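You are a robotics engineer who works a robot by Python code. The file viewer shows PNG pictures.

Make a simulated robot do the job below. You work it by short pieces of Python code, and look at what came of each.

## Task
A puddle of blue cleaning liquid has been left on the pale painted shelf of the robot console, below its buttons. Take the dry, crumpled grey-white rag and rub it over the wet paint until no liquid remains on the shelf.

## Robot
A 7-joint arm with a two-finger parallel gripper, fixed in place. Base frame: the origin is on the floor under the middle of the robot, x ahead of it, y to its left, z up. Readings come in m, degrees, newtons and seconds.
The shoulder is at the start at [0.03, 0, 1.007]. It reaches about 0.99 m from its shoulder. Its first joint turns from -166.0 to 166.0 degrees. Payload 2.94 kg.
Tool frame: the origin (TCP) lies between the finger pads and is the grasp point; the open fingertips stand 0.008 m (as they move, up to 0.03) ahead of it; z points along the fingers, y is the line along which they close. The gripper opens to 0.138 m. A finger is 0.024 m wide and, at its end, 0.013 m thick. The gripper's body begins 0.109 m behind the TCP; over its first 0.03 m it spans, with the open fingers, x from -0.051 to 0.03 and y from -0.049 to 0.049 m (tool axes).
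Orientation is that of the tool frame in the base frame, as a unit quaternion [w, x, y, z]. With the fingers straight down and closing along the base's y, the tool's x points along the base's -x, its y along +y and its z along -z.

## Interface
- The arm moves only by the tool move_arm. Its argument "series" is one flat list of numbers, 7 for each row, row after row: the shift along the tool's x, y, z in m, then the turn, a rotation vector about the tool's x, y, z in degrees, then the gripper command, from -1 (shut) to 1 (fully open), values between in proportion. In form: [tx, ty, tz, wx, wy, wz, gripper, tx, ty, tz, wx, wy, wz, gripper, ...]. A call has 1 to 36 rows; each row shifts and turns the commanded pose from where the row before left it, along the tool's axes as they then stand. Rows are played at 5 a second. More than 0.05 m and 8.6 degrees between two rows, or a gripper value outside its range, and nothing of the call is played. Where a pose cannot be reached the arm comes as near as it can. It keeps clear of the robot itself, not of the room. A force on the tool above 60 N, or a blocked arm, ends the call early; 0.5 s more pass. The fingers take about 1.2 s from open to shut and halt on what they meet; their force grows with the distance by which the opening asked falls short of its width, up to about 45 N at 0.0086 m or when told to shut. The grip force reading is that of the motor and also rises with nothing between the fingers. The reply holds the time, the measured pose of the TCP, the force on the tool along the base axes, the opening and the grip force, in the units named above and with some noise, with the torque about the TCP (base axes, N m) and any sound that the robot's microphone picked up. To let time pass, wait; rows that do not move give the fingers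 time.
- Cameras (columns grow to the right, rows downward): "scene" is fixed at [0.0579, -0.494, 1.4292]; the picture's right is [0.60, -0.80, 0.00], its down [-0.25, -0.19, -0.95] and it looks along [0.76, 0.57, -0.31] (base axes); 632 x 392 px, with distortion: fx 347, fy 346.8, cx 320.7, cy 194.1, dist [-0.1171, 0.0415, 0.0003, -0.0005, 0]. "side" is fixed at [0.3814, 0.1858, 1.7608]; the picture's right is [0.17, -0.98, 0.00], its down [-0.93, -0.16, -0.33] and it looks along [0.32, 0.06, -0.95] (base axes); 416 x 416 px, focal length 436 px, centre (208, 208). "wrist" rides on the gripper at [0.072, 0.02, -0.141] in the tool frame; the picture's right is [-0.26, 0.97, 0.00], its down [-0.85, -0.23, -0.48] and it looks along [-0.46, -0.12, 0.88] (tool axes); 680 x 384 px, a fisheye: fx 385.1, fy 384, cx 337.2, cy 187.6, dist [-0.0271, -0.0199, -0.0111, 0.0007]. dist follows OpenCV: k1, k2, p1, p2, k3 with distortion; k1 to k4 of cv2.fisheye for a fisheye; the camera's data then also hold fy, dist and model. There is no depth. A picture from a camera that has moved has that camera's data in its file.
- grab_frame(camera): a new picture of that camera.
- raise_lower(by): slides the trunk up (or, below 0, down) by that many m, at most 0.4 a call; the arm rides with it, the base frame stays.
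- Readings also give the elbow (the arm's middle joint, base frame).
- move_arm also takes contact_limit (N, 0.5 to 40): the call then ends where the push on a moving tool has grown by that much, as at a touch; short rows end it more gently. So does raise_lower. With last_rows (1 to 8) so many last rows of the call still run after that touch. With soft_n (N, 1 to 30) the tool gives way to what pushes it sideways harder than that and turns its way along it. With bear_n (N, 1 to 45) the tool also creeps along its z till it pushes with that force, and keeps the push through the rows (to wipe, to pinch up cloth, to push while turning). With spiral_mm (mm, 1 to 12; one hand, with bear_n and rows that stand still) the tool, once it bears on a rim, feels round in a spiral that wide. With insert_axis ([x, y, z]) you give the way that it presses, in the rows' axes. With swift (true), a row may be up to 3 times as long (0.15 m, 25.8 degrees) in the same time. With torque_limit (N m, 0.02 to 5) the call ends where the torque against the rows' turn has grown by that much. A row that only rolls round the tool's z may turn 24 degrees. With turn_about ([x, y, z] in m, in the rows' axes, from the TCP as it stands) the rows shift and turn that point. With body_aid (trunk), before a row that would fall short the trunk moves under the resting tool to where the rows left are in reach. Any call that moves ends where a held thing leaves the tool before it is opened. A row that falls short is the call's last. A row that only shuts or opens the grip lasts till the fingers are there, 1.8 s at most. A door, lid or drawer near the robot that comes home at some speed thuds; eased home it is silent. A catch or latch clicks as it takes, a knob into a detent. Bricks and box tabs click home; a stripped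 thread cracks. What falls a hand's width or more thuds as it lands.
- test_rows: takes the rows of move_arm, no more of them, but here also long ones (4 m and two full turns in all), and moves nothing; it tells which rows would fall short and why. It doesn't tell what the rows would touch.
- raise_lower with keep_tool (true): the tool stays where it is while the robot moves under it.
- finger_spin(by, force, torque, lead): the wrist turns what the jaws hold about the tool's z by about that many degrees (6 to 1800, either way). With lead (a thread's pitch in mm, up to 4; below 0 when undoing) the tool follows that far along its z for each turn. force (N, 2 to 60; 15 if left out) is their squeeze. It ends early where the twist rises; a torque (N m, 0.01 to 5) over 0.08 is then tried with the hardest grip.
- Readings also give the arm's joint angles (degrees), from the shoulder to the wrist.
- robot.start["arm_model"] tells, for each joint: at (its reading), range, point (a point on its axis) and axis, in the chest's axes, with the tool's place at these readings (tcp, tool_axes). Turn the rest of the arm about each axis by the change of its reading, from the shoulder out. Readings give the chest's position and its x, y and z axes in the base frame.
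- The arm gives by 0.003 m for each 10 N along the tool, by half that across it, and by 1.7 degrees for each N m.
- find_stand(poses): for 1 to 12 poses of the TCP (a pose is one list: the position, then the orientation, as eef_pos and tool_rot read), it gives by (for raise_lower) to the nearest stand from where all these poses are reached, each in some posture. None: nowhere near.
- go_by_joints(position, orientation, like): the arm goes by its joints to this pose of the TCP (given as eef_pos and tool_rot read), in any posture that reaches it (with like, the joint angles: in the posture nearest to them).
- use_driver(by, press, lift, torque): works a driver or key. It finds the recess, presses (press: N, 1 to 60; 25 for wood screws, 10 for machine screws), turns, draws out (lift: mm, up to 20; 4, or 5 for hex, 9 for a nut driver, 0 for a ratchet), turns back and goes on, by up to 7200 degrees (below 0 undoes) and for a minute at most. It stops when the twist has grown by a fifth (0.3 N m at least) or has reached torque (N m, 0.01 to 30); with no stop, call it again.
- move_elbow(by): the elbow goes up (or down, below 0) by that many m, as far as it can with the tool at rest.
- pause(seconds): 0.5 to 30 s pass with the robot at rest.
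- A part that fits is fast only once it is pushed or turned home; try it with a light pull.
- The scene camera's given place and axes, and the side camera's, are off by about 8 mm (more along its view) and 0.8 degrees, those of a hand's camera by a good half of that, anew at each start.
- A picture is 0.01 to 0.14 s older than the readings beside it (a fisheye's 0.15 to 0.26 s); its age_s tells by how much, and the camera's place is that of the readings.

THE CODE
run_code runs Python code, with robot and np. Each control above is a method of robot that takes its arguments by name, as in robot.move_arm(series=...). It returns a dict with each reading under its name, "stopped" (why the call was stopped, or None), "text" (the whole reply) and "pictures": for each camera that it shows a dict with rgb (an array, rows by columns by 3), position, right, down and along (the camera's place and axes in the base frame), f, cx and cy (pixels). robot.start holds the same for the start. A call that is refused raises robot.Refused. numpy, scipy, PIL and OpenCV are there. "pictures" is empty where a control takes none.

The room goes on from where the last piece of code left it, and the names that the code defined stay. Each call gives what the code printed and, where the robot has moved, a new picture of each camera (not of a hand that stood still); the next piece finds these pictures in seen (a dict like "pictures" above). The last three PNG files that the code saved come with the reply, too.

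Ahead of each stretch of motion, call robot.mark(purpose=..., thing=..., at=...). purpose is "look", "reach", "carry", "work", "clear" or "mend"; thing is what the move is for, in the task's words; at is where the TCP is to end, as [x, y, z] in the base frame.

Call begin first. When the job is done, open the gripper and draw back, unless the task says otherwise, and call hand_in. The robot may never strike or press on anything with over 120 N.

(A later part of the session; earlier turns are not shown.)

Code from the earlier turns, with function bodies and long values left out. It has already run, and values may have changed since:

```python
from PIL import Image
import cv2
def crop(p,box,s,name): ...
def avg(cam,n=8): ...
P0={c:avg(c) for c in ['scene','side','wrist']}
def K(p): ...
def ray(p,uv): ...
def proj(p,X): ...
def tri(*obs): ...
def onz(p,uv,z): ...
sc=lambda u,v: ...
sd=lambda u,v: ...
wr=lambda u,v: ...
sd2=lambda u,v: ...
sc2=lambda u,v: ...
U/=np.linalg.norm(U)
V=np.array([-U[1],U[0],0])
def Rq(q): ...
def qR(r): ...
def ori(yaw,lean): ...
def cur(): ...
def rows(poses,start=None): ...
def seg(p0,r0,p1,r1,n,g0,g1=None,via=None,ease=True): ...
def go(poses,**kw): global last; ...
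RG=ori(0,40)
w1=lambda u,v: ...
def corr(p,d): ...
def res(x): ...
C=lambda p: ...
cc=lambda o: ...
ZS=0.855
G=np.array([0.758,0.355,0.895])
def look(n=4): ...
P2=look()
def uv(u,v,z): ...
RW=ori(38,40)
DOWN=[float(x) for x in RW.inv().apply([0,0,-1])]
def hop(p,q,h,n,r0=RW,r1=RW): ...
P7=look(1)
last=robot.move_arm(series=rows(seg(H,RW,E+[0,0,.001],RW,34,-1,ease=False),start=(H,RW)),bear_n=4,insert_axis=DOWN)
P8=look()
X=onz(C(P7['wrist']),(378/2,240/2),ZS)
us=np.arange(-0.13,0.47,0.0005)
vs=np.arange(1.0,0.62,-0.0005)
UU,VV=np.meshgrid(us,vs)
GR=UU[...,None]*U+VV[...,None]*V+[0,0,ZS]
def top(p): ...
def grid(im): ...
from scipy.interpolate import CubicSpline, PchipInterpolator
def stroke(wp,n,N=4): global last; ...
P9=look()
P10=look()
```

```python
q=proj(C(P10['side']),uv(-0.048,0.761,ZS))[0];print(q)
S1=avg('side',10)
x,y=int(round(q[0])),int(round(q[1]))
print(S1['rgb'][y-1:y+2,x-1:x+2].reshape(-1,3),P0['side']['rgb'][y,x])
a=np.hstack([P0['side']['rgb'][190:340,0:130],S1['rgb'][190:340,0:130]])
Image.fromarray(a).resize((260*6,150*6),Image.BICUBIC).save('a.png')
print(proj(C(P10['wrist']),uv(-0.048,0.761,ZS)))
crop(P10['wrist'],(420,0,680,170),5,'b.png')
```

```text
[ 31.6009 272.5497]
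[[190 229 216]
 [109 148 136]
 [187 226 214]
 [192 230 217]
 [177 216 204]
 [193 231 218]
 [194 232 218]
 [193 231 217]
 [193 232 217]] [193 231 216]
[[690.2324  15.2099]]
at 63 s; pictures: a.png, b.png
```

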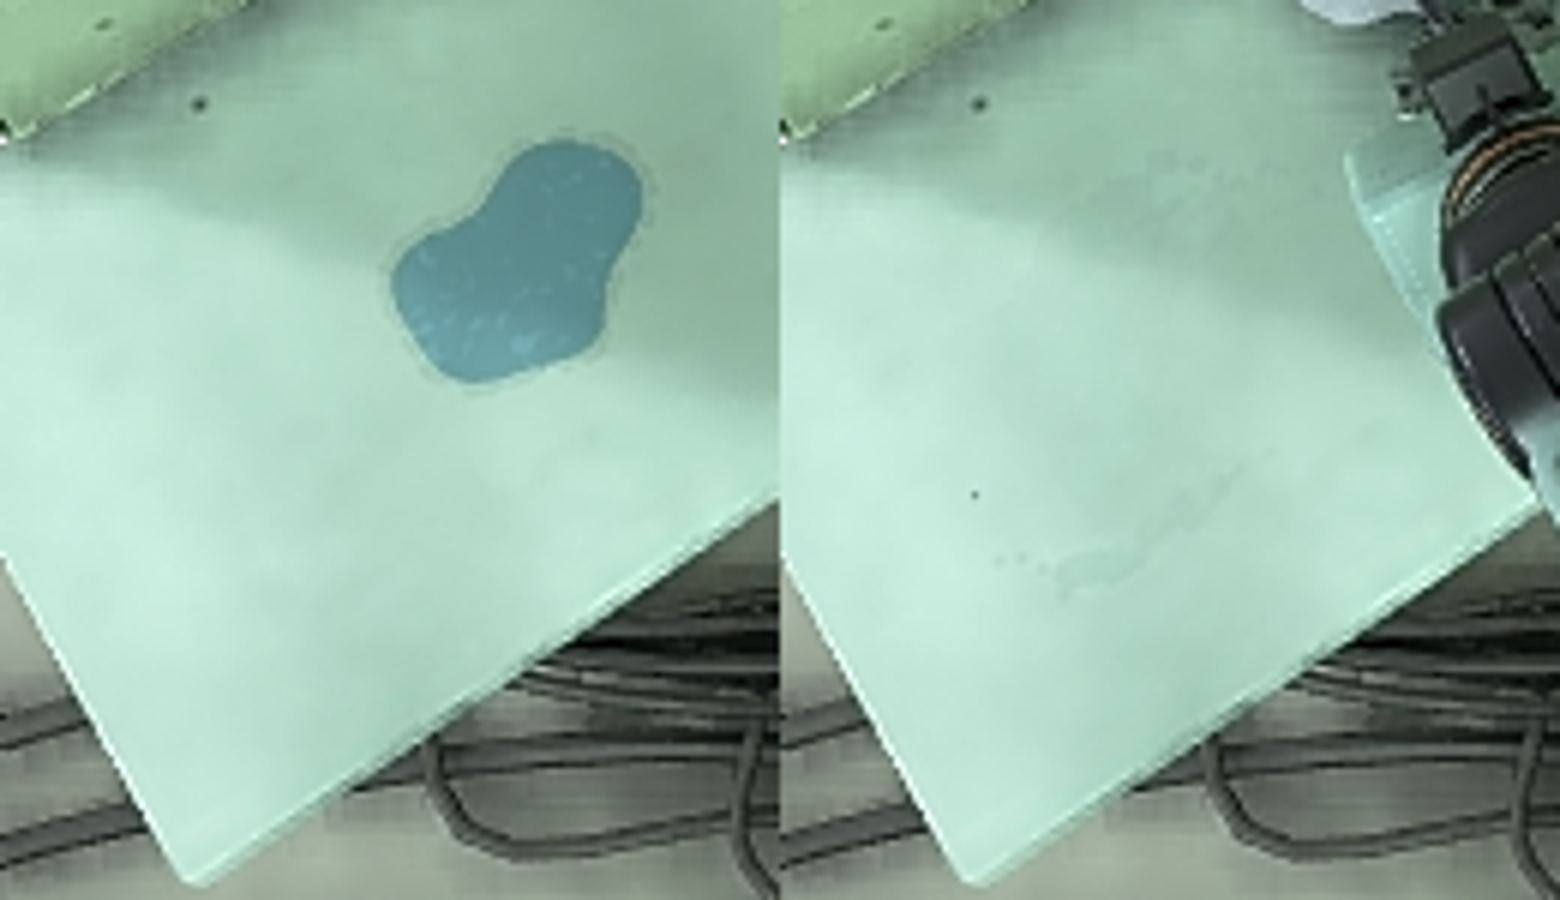

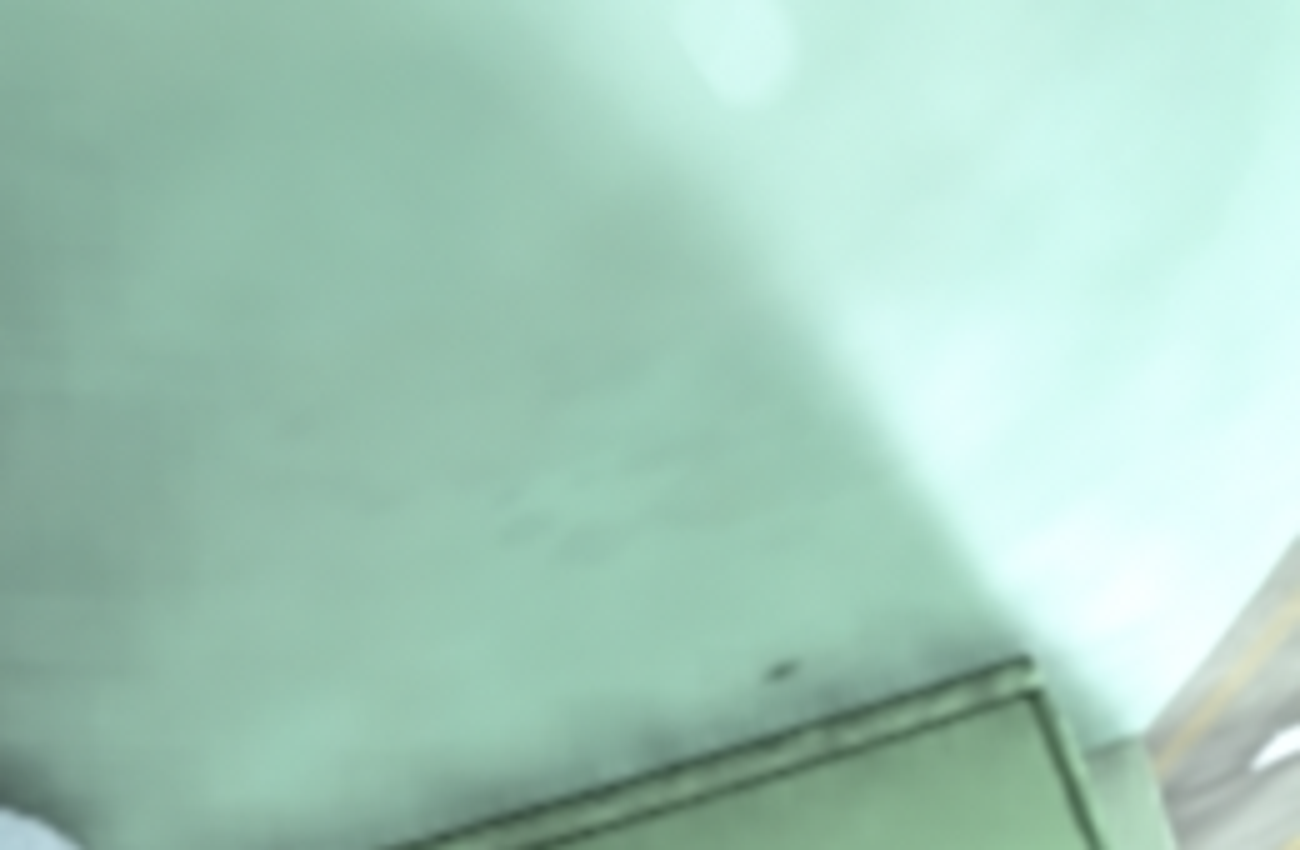

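```python
p,r=cur()
H=uv(-0.074,0.760,0.894)
robot.mark(purpose='work',thing='rub the rag over the last drop',at=[float(x) for x in H])
last=robot.move_arm(series=rows(hop(p,H,0.04,14),start=(p,RW)));print(last['text'])
P11=look(2)
stroke([(0.0,0.760),(0.13,0.756)],36)
P12=look()
Image.fromarray(grid(top(P11['side']))).save('b.png')
Image.fromarray(grid(top(P12['side']))).save('c.png')
```

```text
time_s: 66.7
eef_pos: [0.479, 0.5948, 0.8913]
tool_rot: [0.324, -0.307, 0.887, 0.114]
contact_force: [0.5, -1.0, 1.7]
ft_torque: [0.01, 0.01, -0.02]
grip_width: 0.0167
grasp_force: 42.9
joint angles: [-60.8, 41.1, -5.3, 81.0, -25.3, 21.6, 40.4]
elbow: [0.1606, 0.225, 1.2554]
joints allow a turn about the tool's z of: [190.0, -240.0]
trunk travel left (down, up): [-0.228, 0.226]
chest position: [-0.0002, -0.0002, 1.0073]
chest axes: [[1.0, 0.0, 0.0002], [0.0, 1.0, 0.0003], [-0.0002, -0.0003, 1.0]]
time_s: 74.6
eef_pos: [0.6216, 0.4503, 0.8917]
tool_rot: [0.323, -0.306, 0.888, 0.115]
contact_force: [0.0, 1.0, 2.7]
ft_torque: [0.05, 0.02, 0.02]
grip_width: 0.0167
grasp_force: 43.0
joint angles: [-28.4, 40.3, 12.8, 83.4, -20.6, 17.6, 14.7]
elbow: [0.2559, 0.1314, 1.2591]
joints allow a turn about the tool's z of: [220.0, -220.0]
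trunk travel left (down, up): [-0.228, 0.226]
chest position: [-0.0004, -0.0001, 1.0072]
chest axes: [[1.0, 0.0, 0.0004], [0.0, 1.0, 0.0002], [-0.0004, -0.0002, 1.0]]
at 75 s; pictures: scene, wrist, side, a.png, b.png, c.png
```

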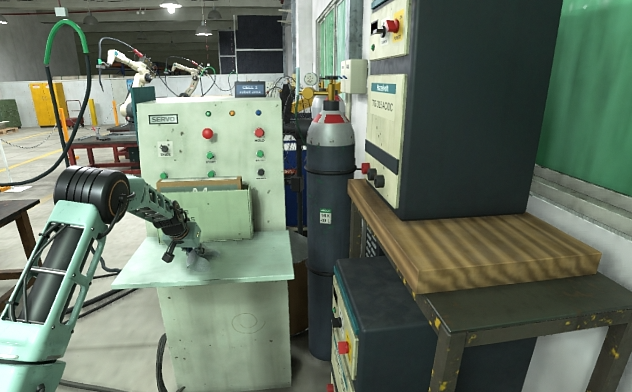

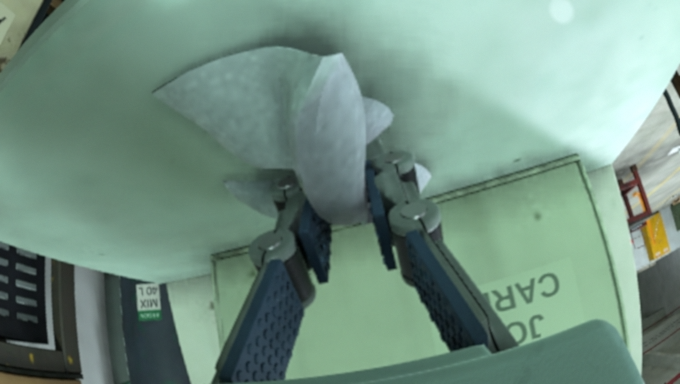

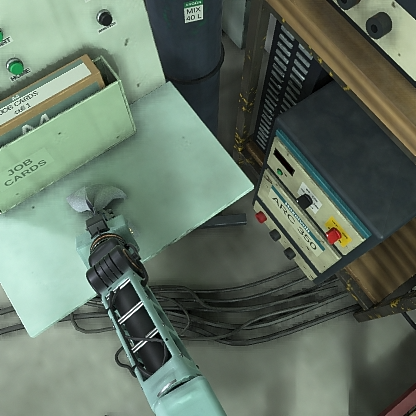

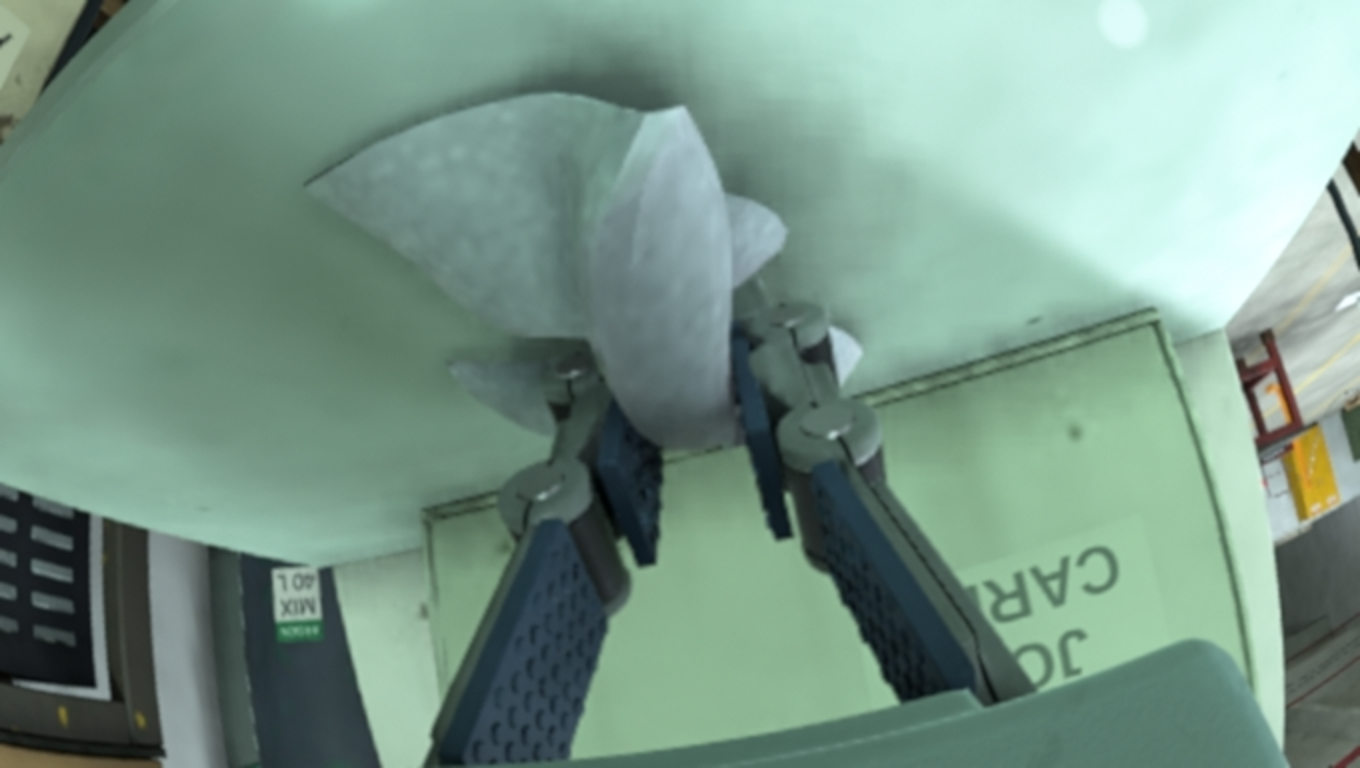

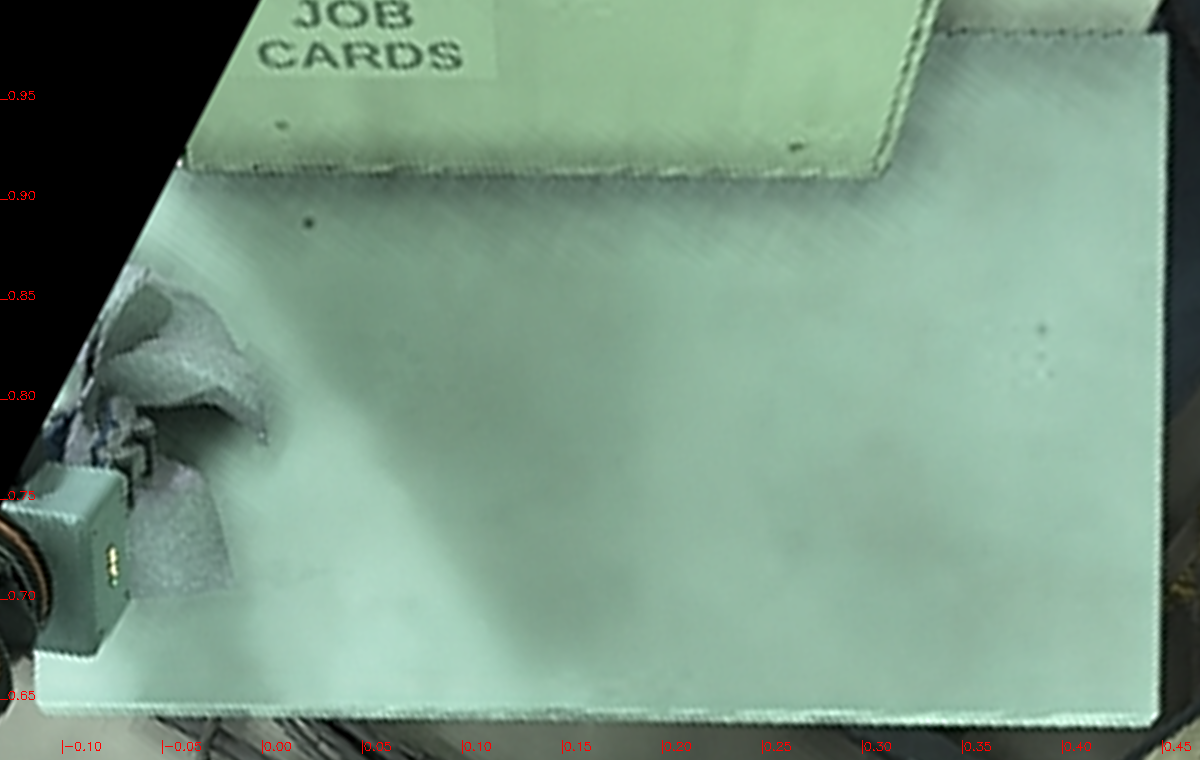

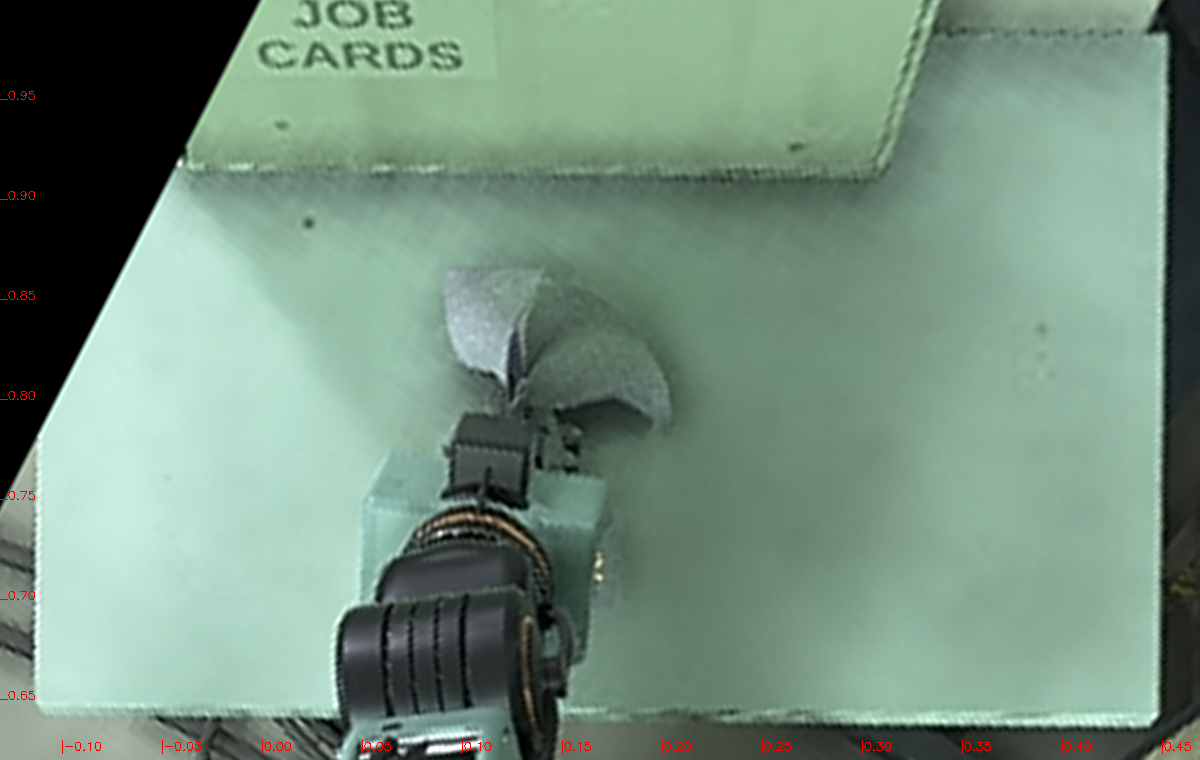

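```python
p,r=cur()
G2=G+[0,0,0.003]
robot.mark(purpose='carry',thing='rag',at=[float(x) for x in G2])
last=robot.move_arm(series=rows(hop(p,G2,0.04,14,RW,RG),start=(p,RW)));print(last['text'])
P13=look(8)
T=top(P13['side'])
Image.fromarray(grid(T)).save('c.png')
g=T.astype(np.float32);hp=np.clip(128+8*(g-cv2.GaussianBlur(g,(0,0),14)),0,255).astype(np.uint8)
Image.fromarray(grid(hp)).save('b.png')
```

```text
time_s: 77.8
eef_pos: [0.7586, 0.3558, 0.8959]
tool_rot: [0.343, -0.001, 0.939, -0.001]
contact_force: [0.8, 1.2, 0.1]
ft_torque: [-0.02, 0.05, 0.02]
grip_width: 0.0167
grasp_force: 42.3
joint angles: [-37.6, 55.7, -10.8, 53.4, -20.1, 38.7, 46.2]
elbow: [0.2839, 0.1888, 1.1828]
joints allow a turn about the tool's z of: [150.0, -230.0]
trunk travel left (down, up): [-0.228, 0.226]
chest position: [0.0, 0.0, 1.0072]
chest axes: [[1.0, 0.0, -0.0001], [0.0, 1.0, 0.0], [0.0001, 0.0, 1.0]]
at 78 s; pictures: scene, wrist, side, a.png, c.png, b.png
```

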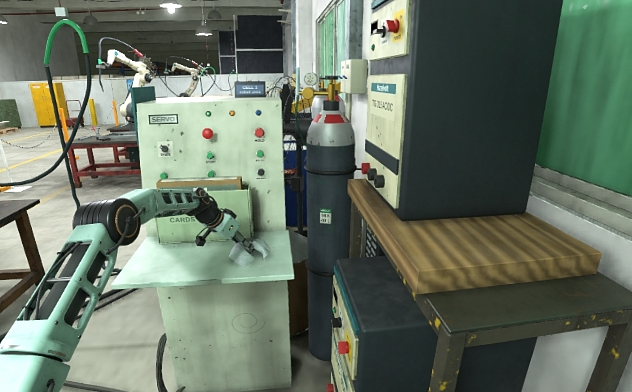

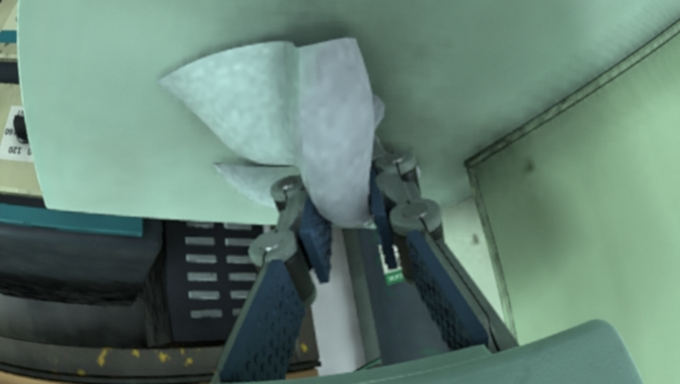

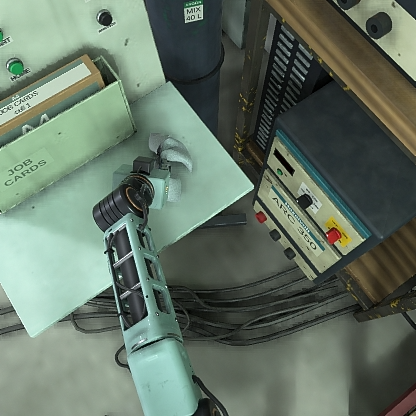

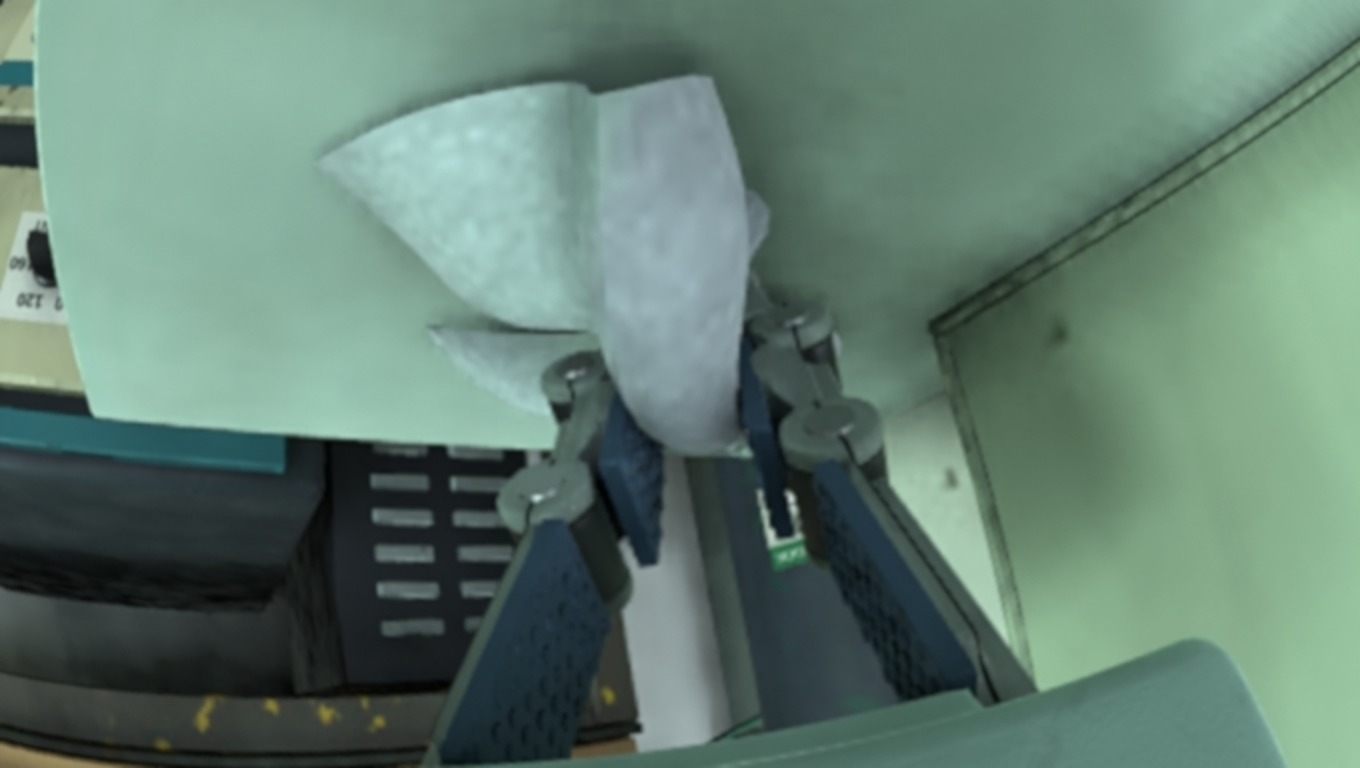

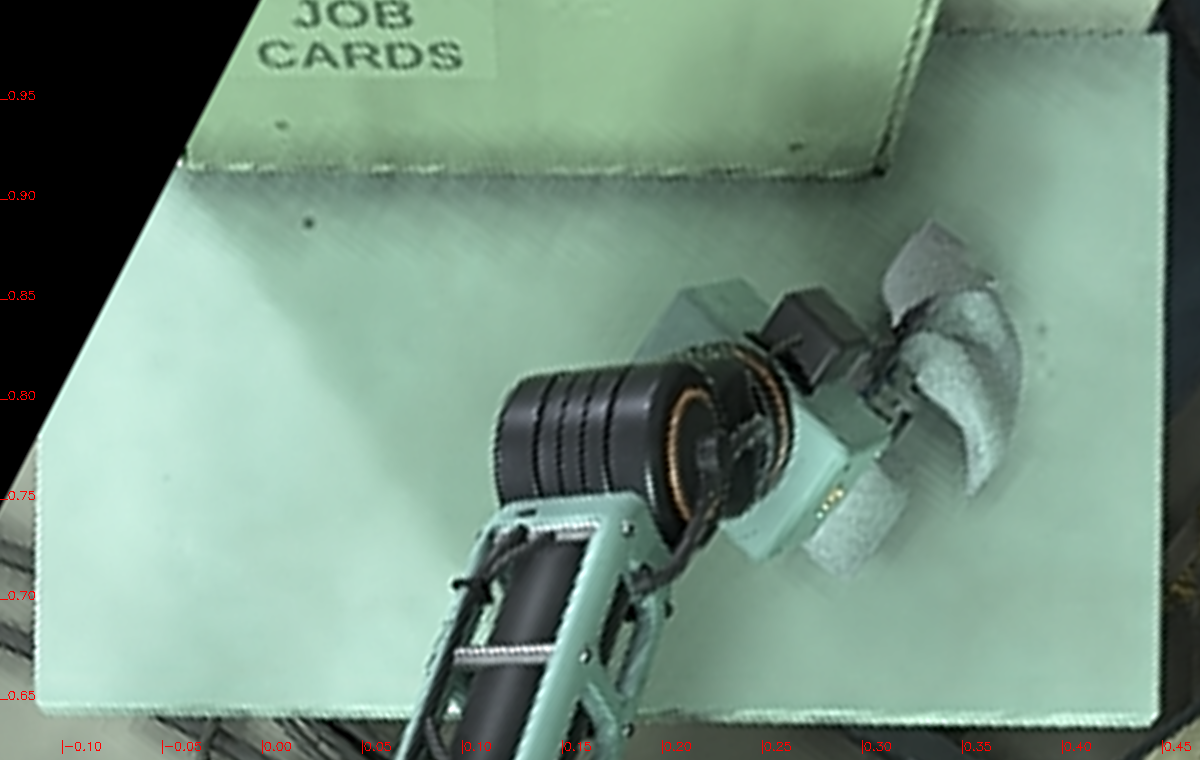

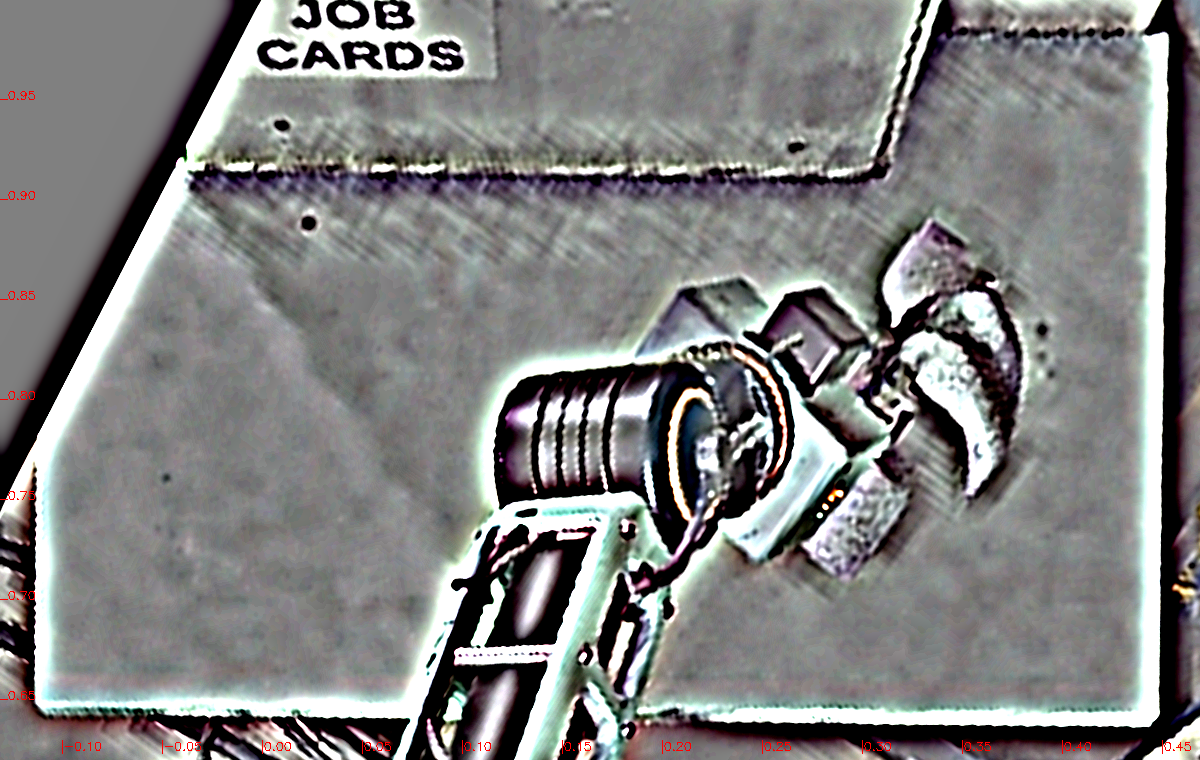

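```python
a=np.vstack([P2['scene']['rgb'][235:292,110:250],P13['scene']['rgb'][235:292,110:250]])
Image.fromarray(a).resize((1400,1140),Image.BICUBIC).save('a.png')
```

```text
at 78 s; pictures: a.png
```

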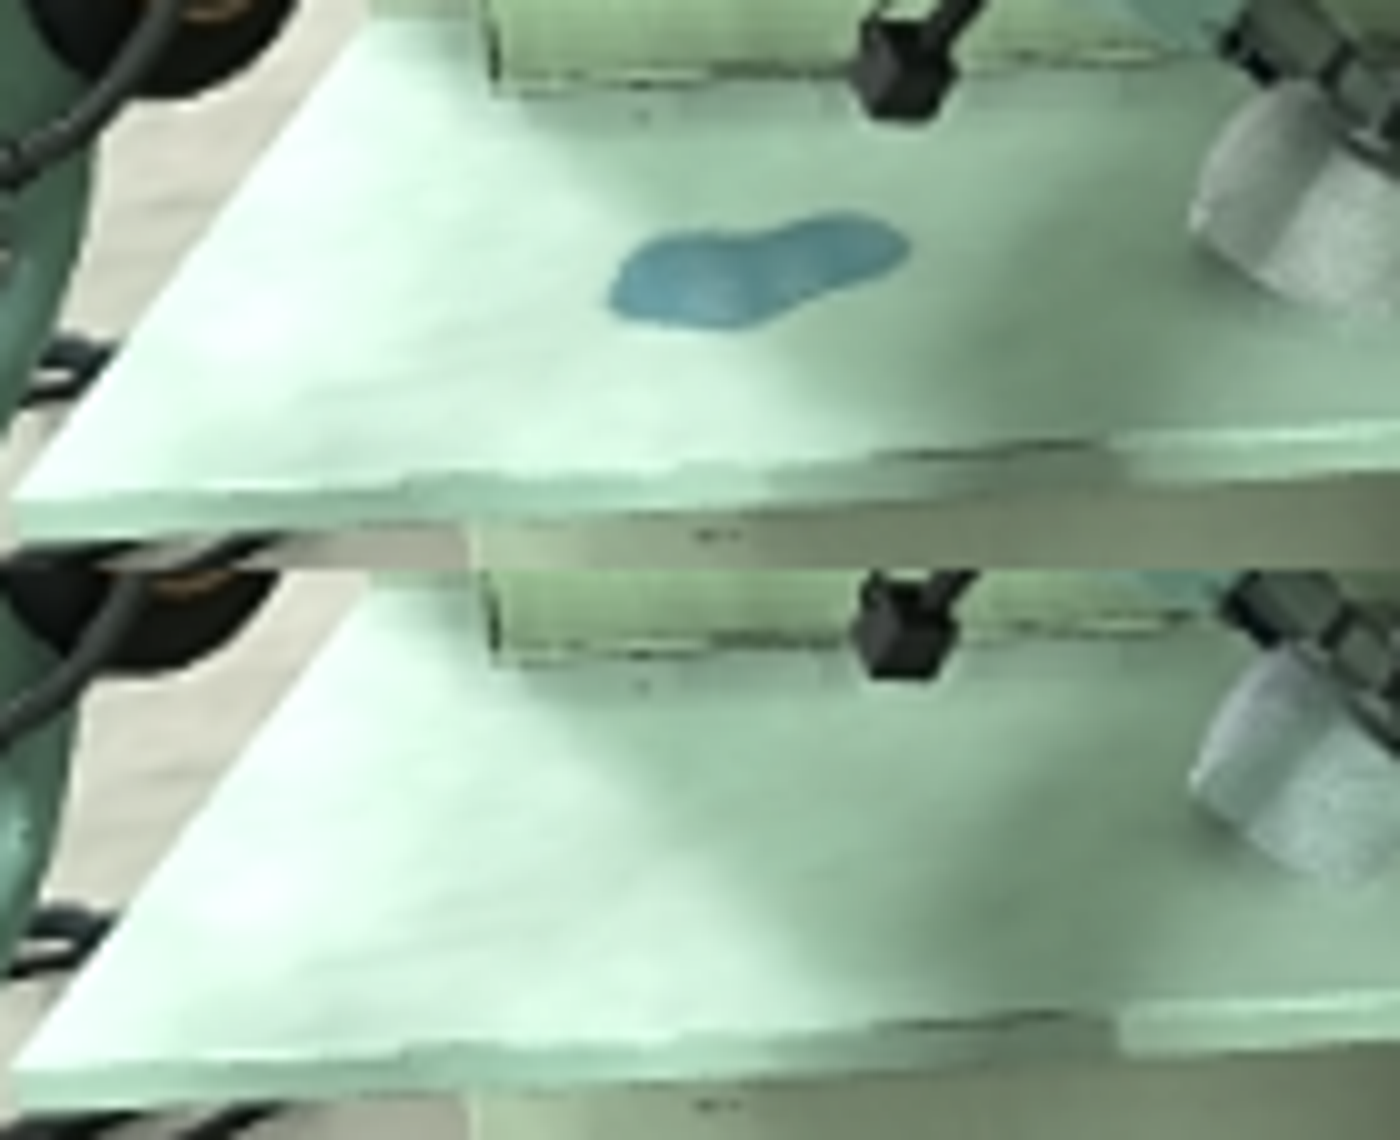

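```python
p,r=cur()
F=np.array([0.63,0.21,1.06])
robot.mark(purpose='clear',thing='rag',at=[float(x) for x in F])
path=[(p,RG,0.0),(p,RG,0.75)]+[(a,b,1) for a,b,_ in seg(p,RG,F,ori(0,25),13,1,via=p+[-0.07,0,0.16])]
last=robot.move_arm(series=rows(path,start=(p,RG)));print(last['text'])
robot.pause(seconds=5)
P14=look(8)
T=top(P14['side'])
Image.fromarray(grid(T)).save('c.png')
g=T.astype(np.float32);hp=np.clip(128+8*(g-cv2.GaussianBlur(g,(0,0),14)),0,255).astype(np.uint8)
Image.fromarray(grid(hp)).save('b.png')
```

```text
time_s: 82.5
eef_pos: [0.6296, 0.2087, 1.0606]
tool_rot: [0.217, -0.003, 0.976, 0.0]
contact_force: [-0.2, -0.5, 0.4]
ft_torque: [0.02, 0.0, 0.03]
grip_width: 0.1379
grasp_force: 0.0
joint angles: [-25.8, 23.5, -3.7, 74.7, -9.3, 58.8, 25.6]
elbow: [0.1868, 0.0735, 1.3213]
joints allow a turn about the tool's z of: [180.0, -210.0]
trunk travel left (down, up): [-0.228, 0.226]
chest position: [-0.0001, 0.0, 1.0072]
chest axes: [[1.0, 0.0, 0.0001], [0.0, 1.0, 0.0], [-0.0001, 0.0, 1.0]]
at 88 s; pictures: scene, wrist, side, a.png, c.png, b.png
```

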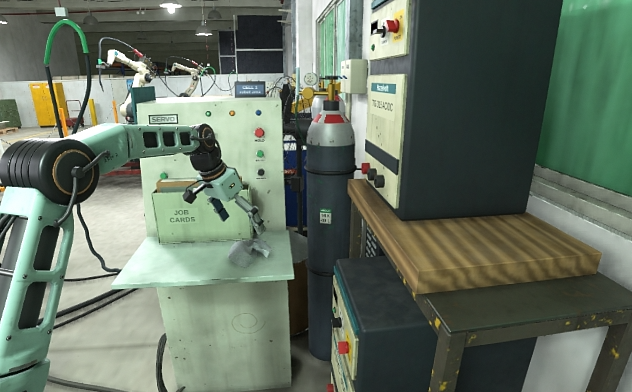

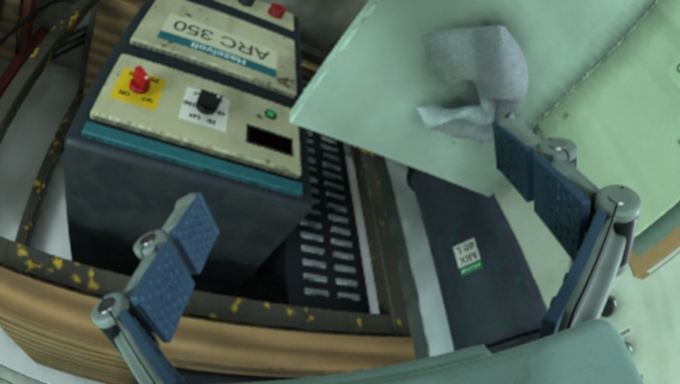

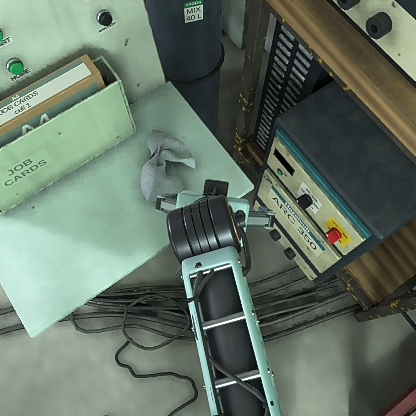

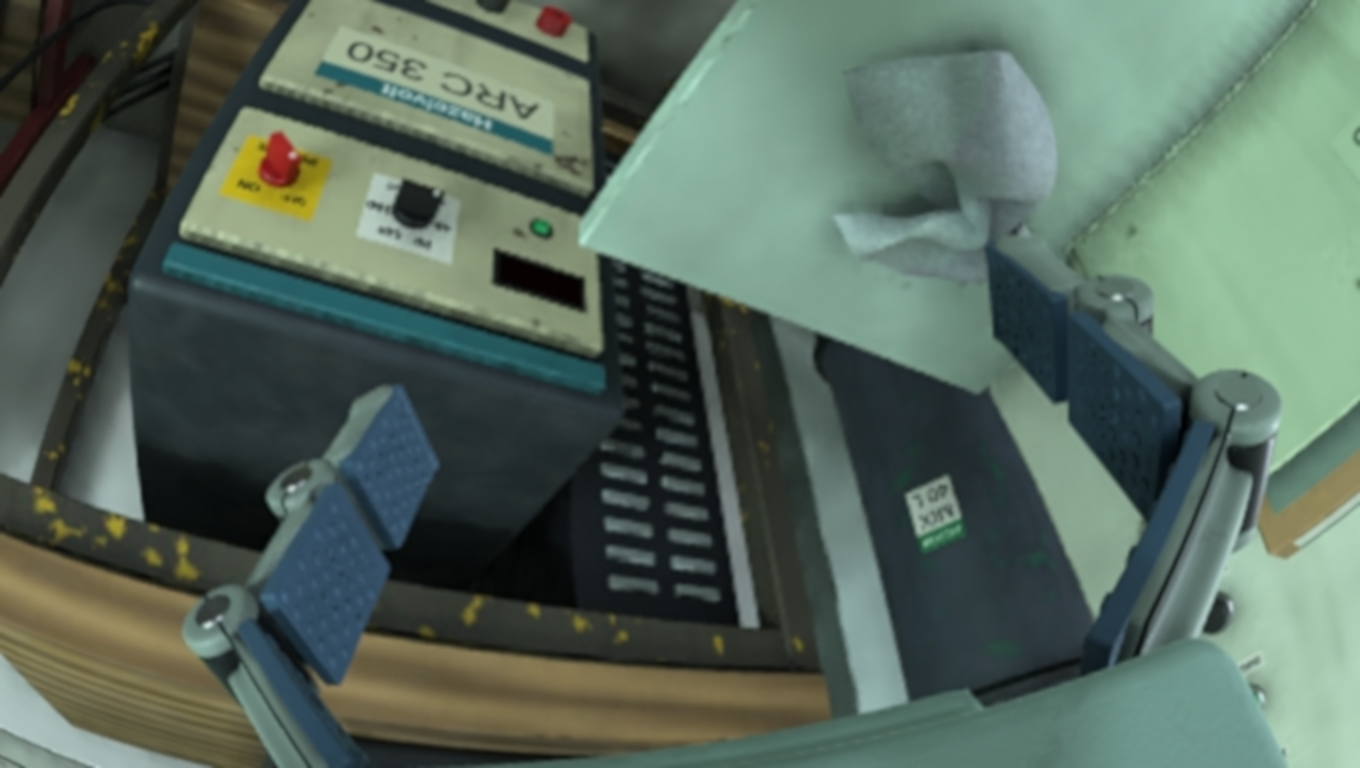

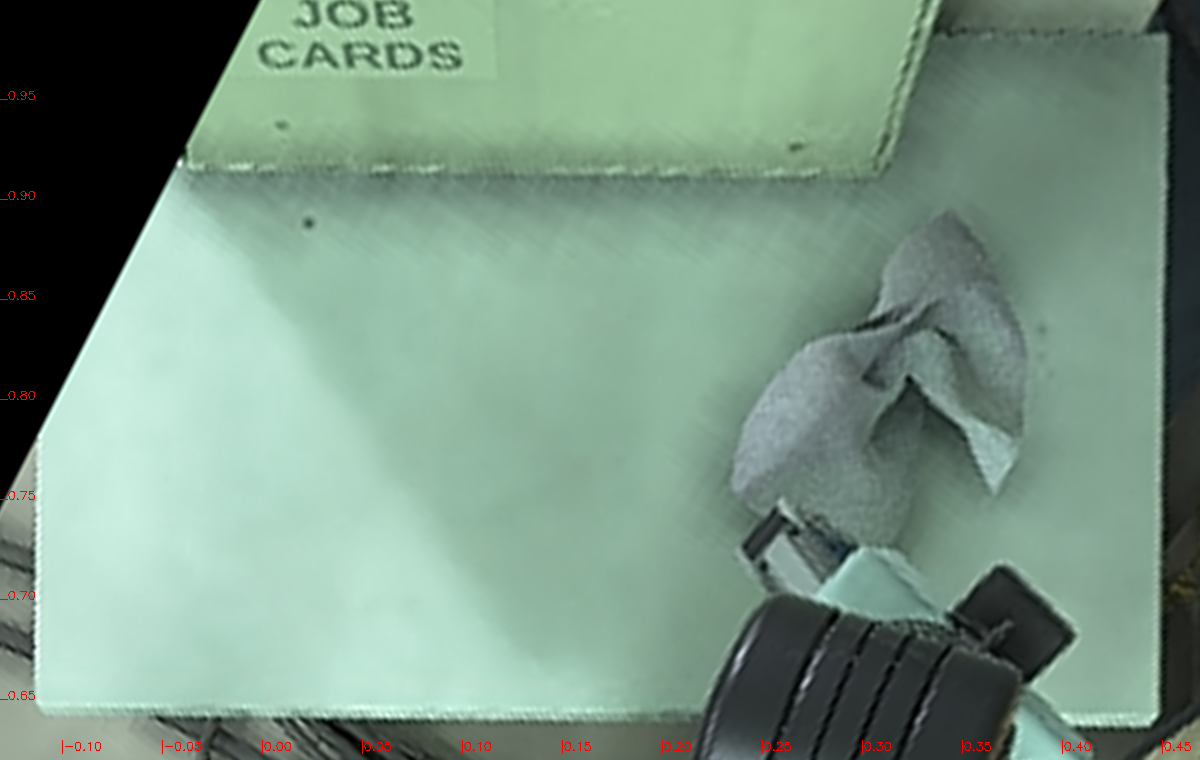

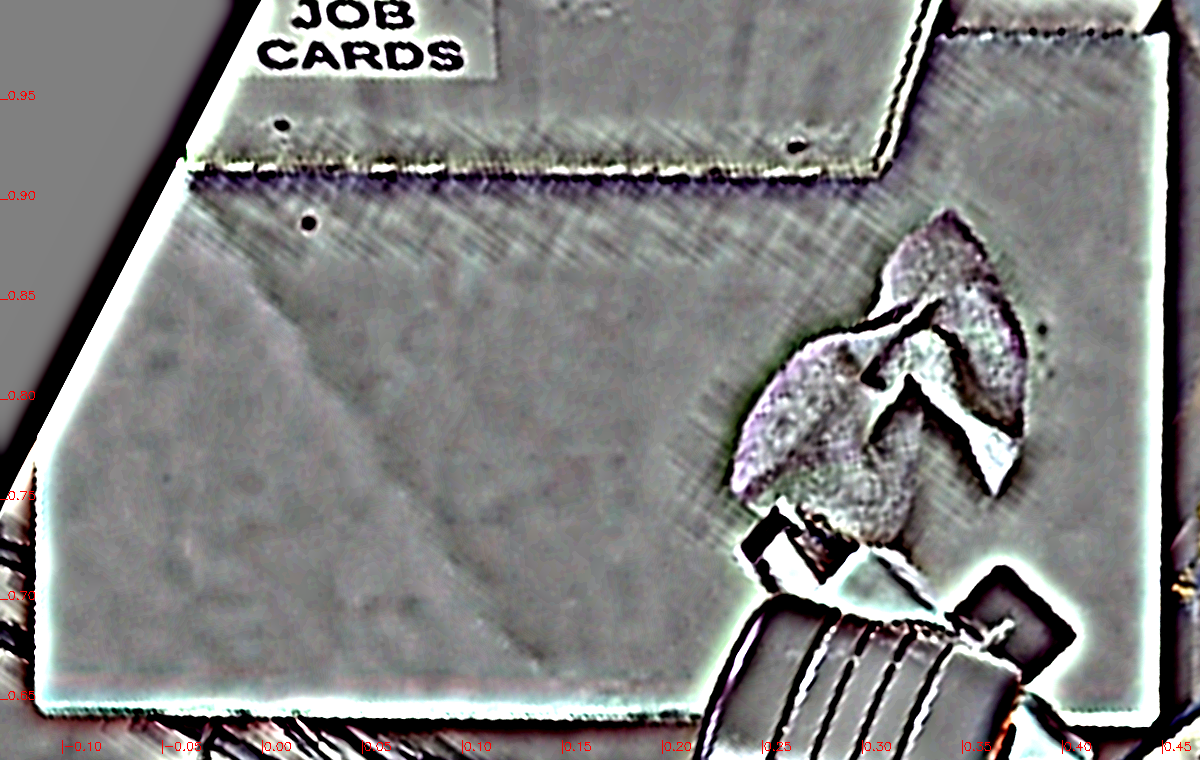

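Request:
hand_in()

```text
Handed in.
```

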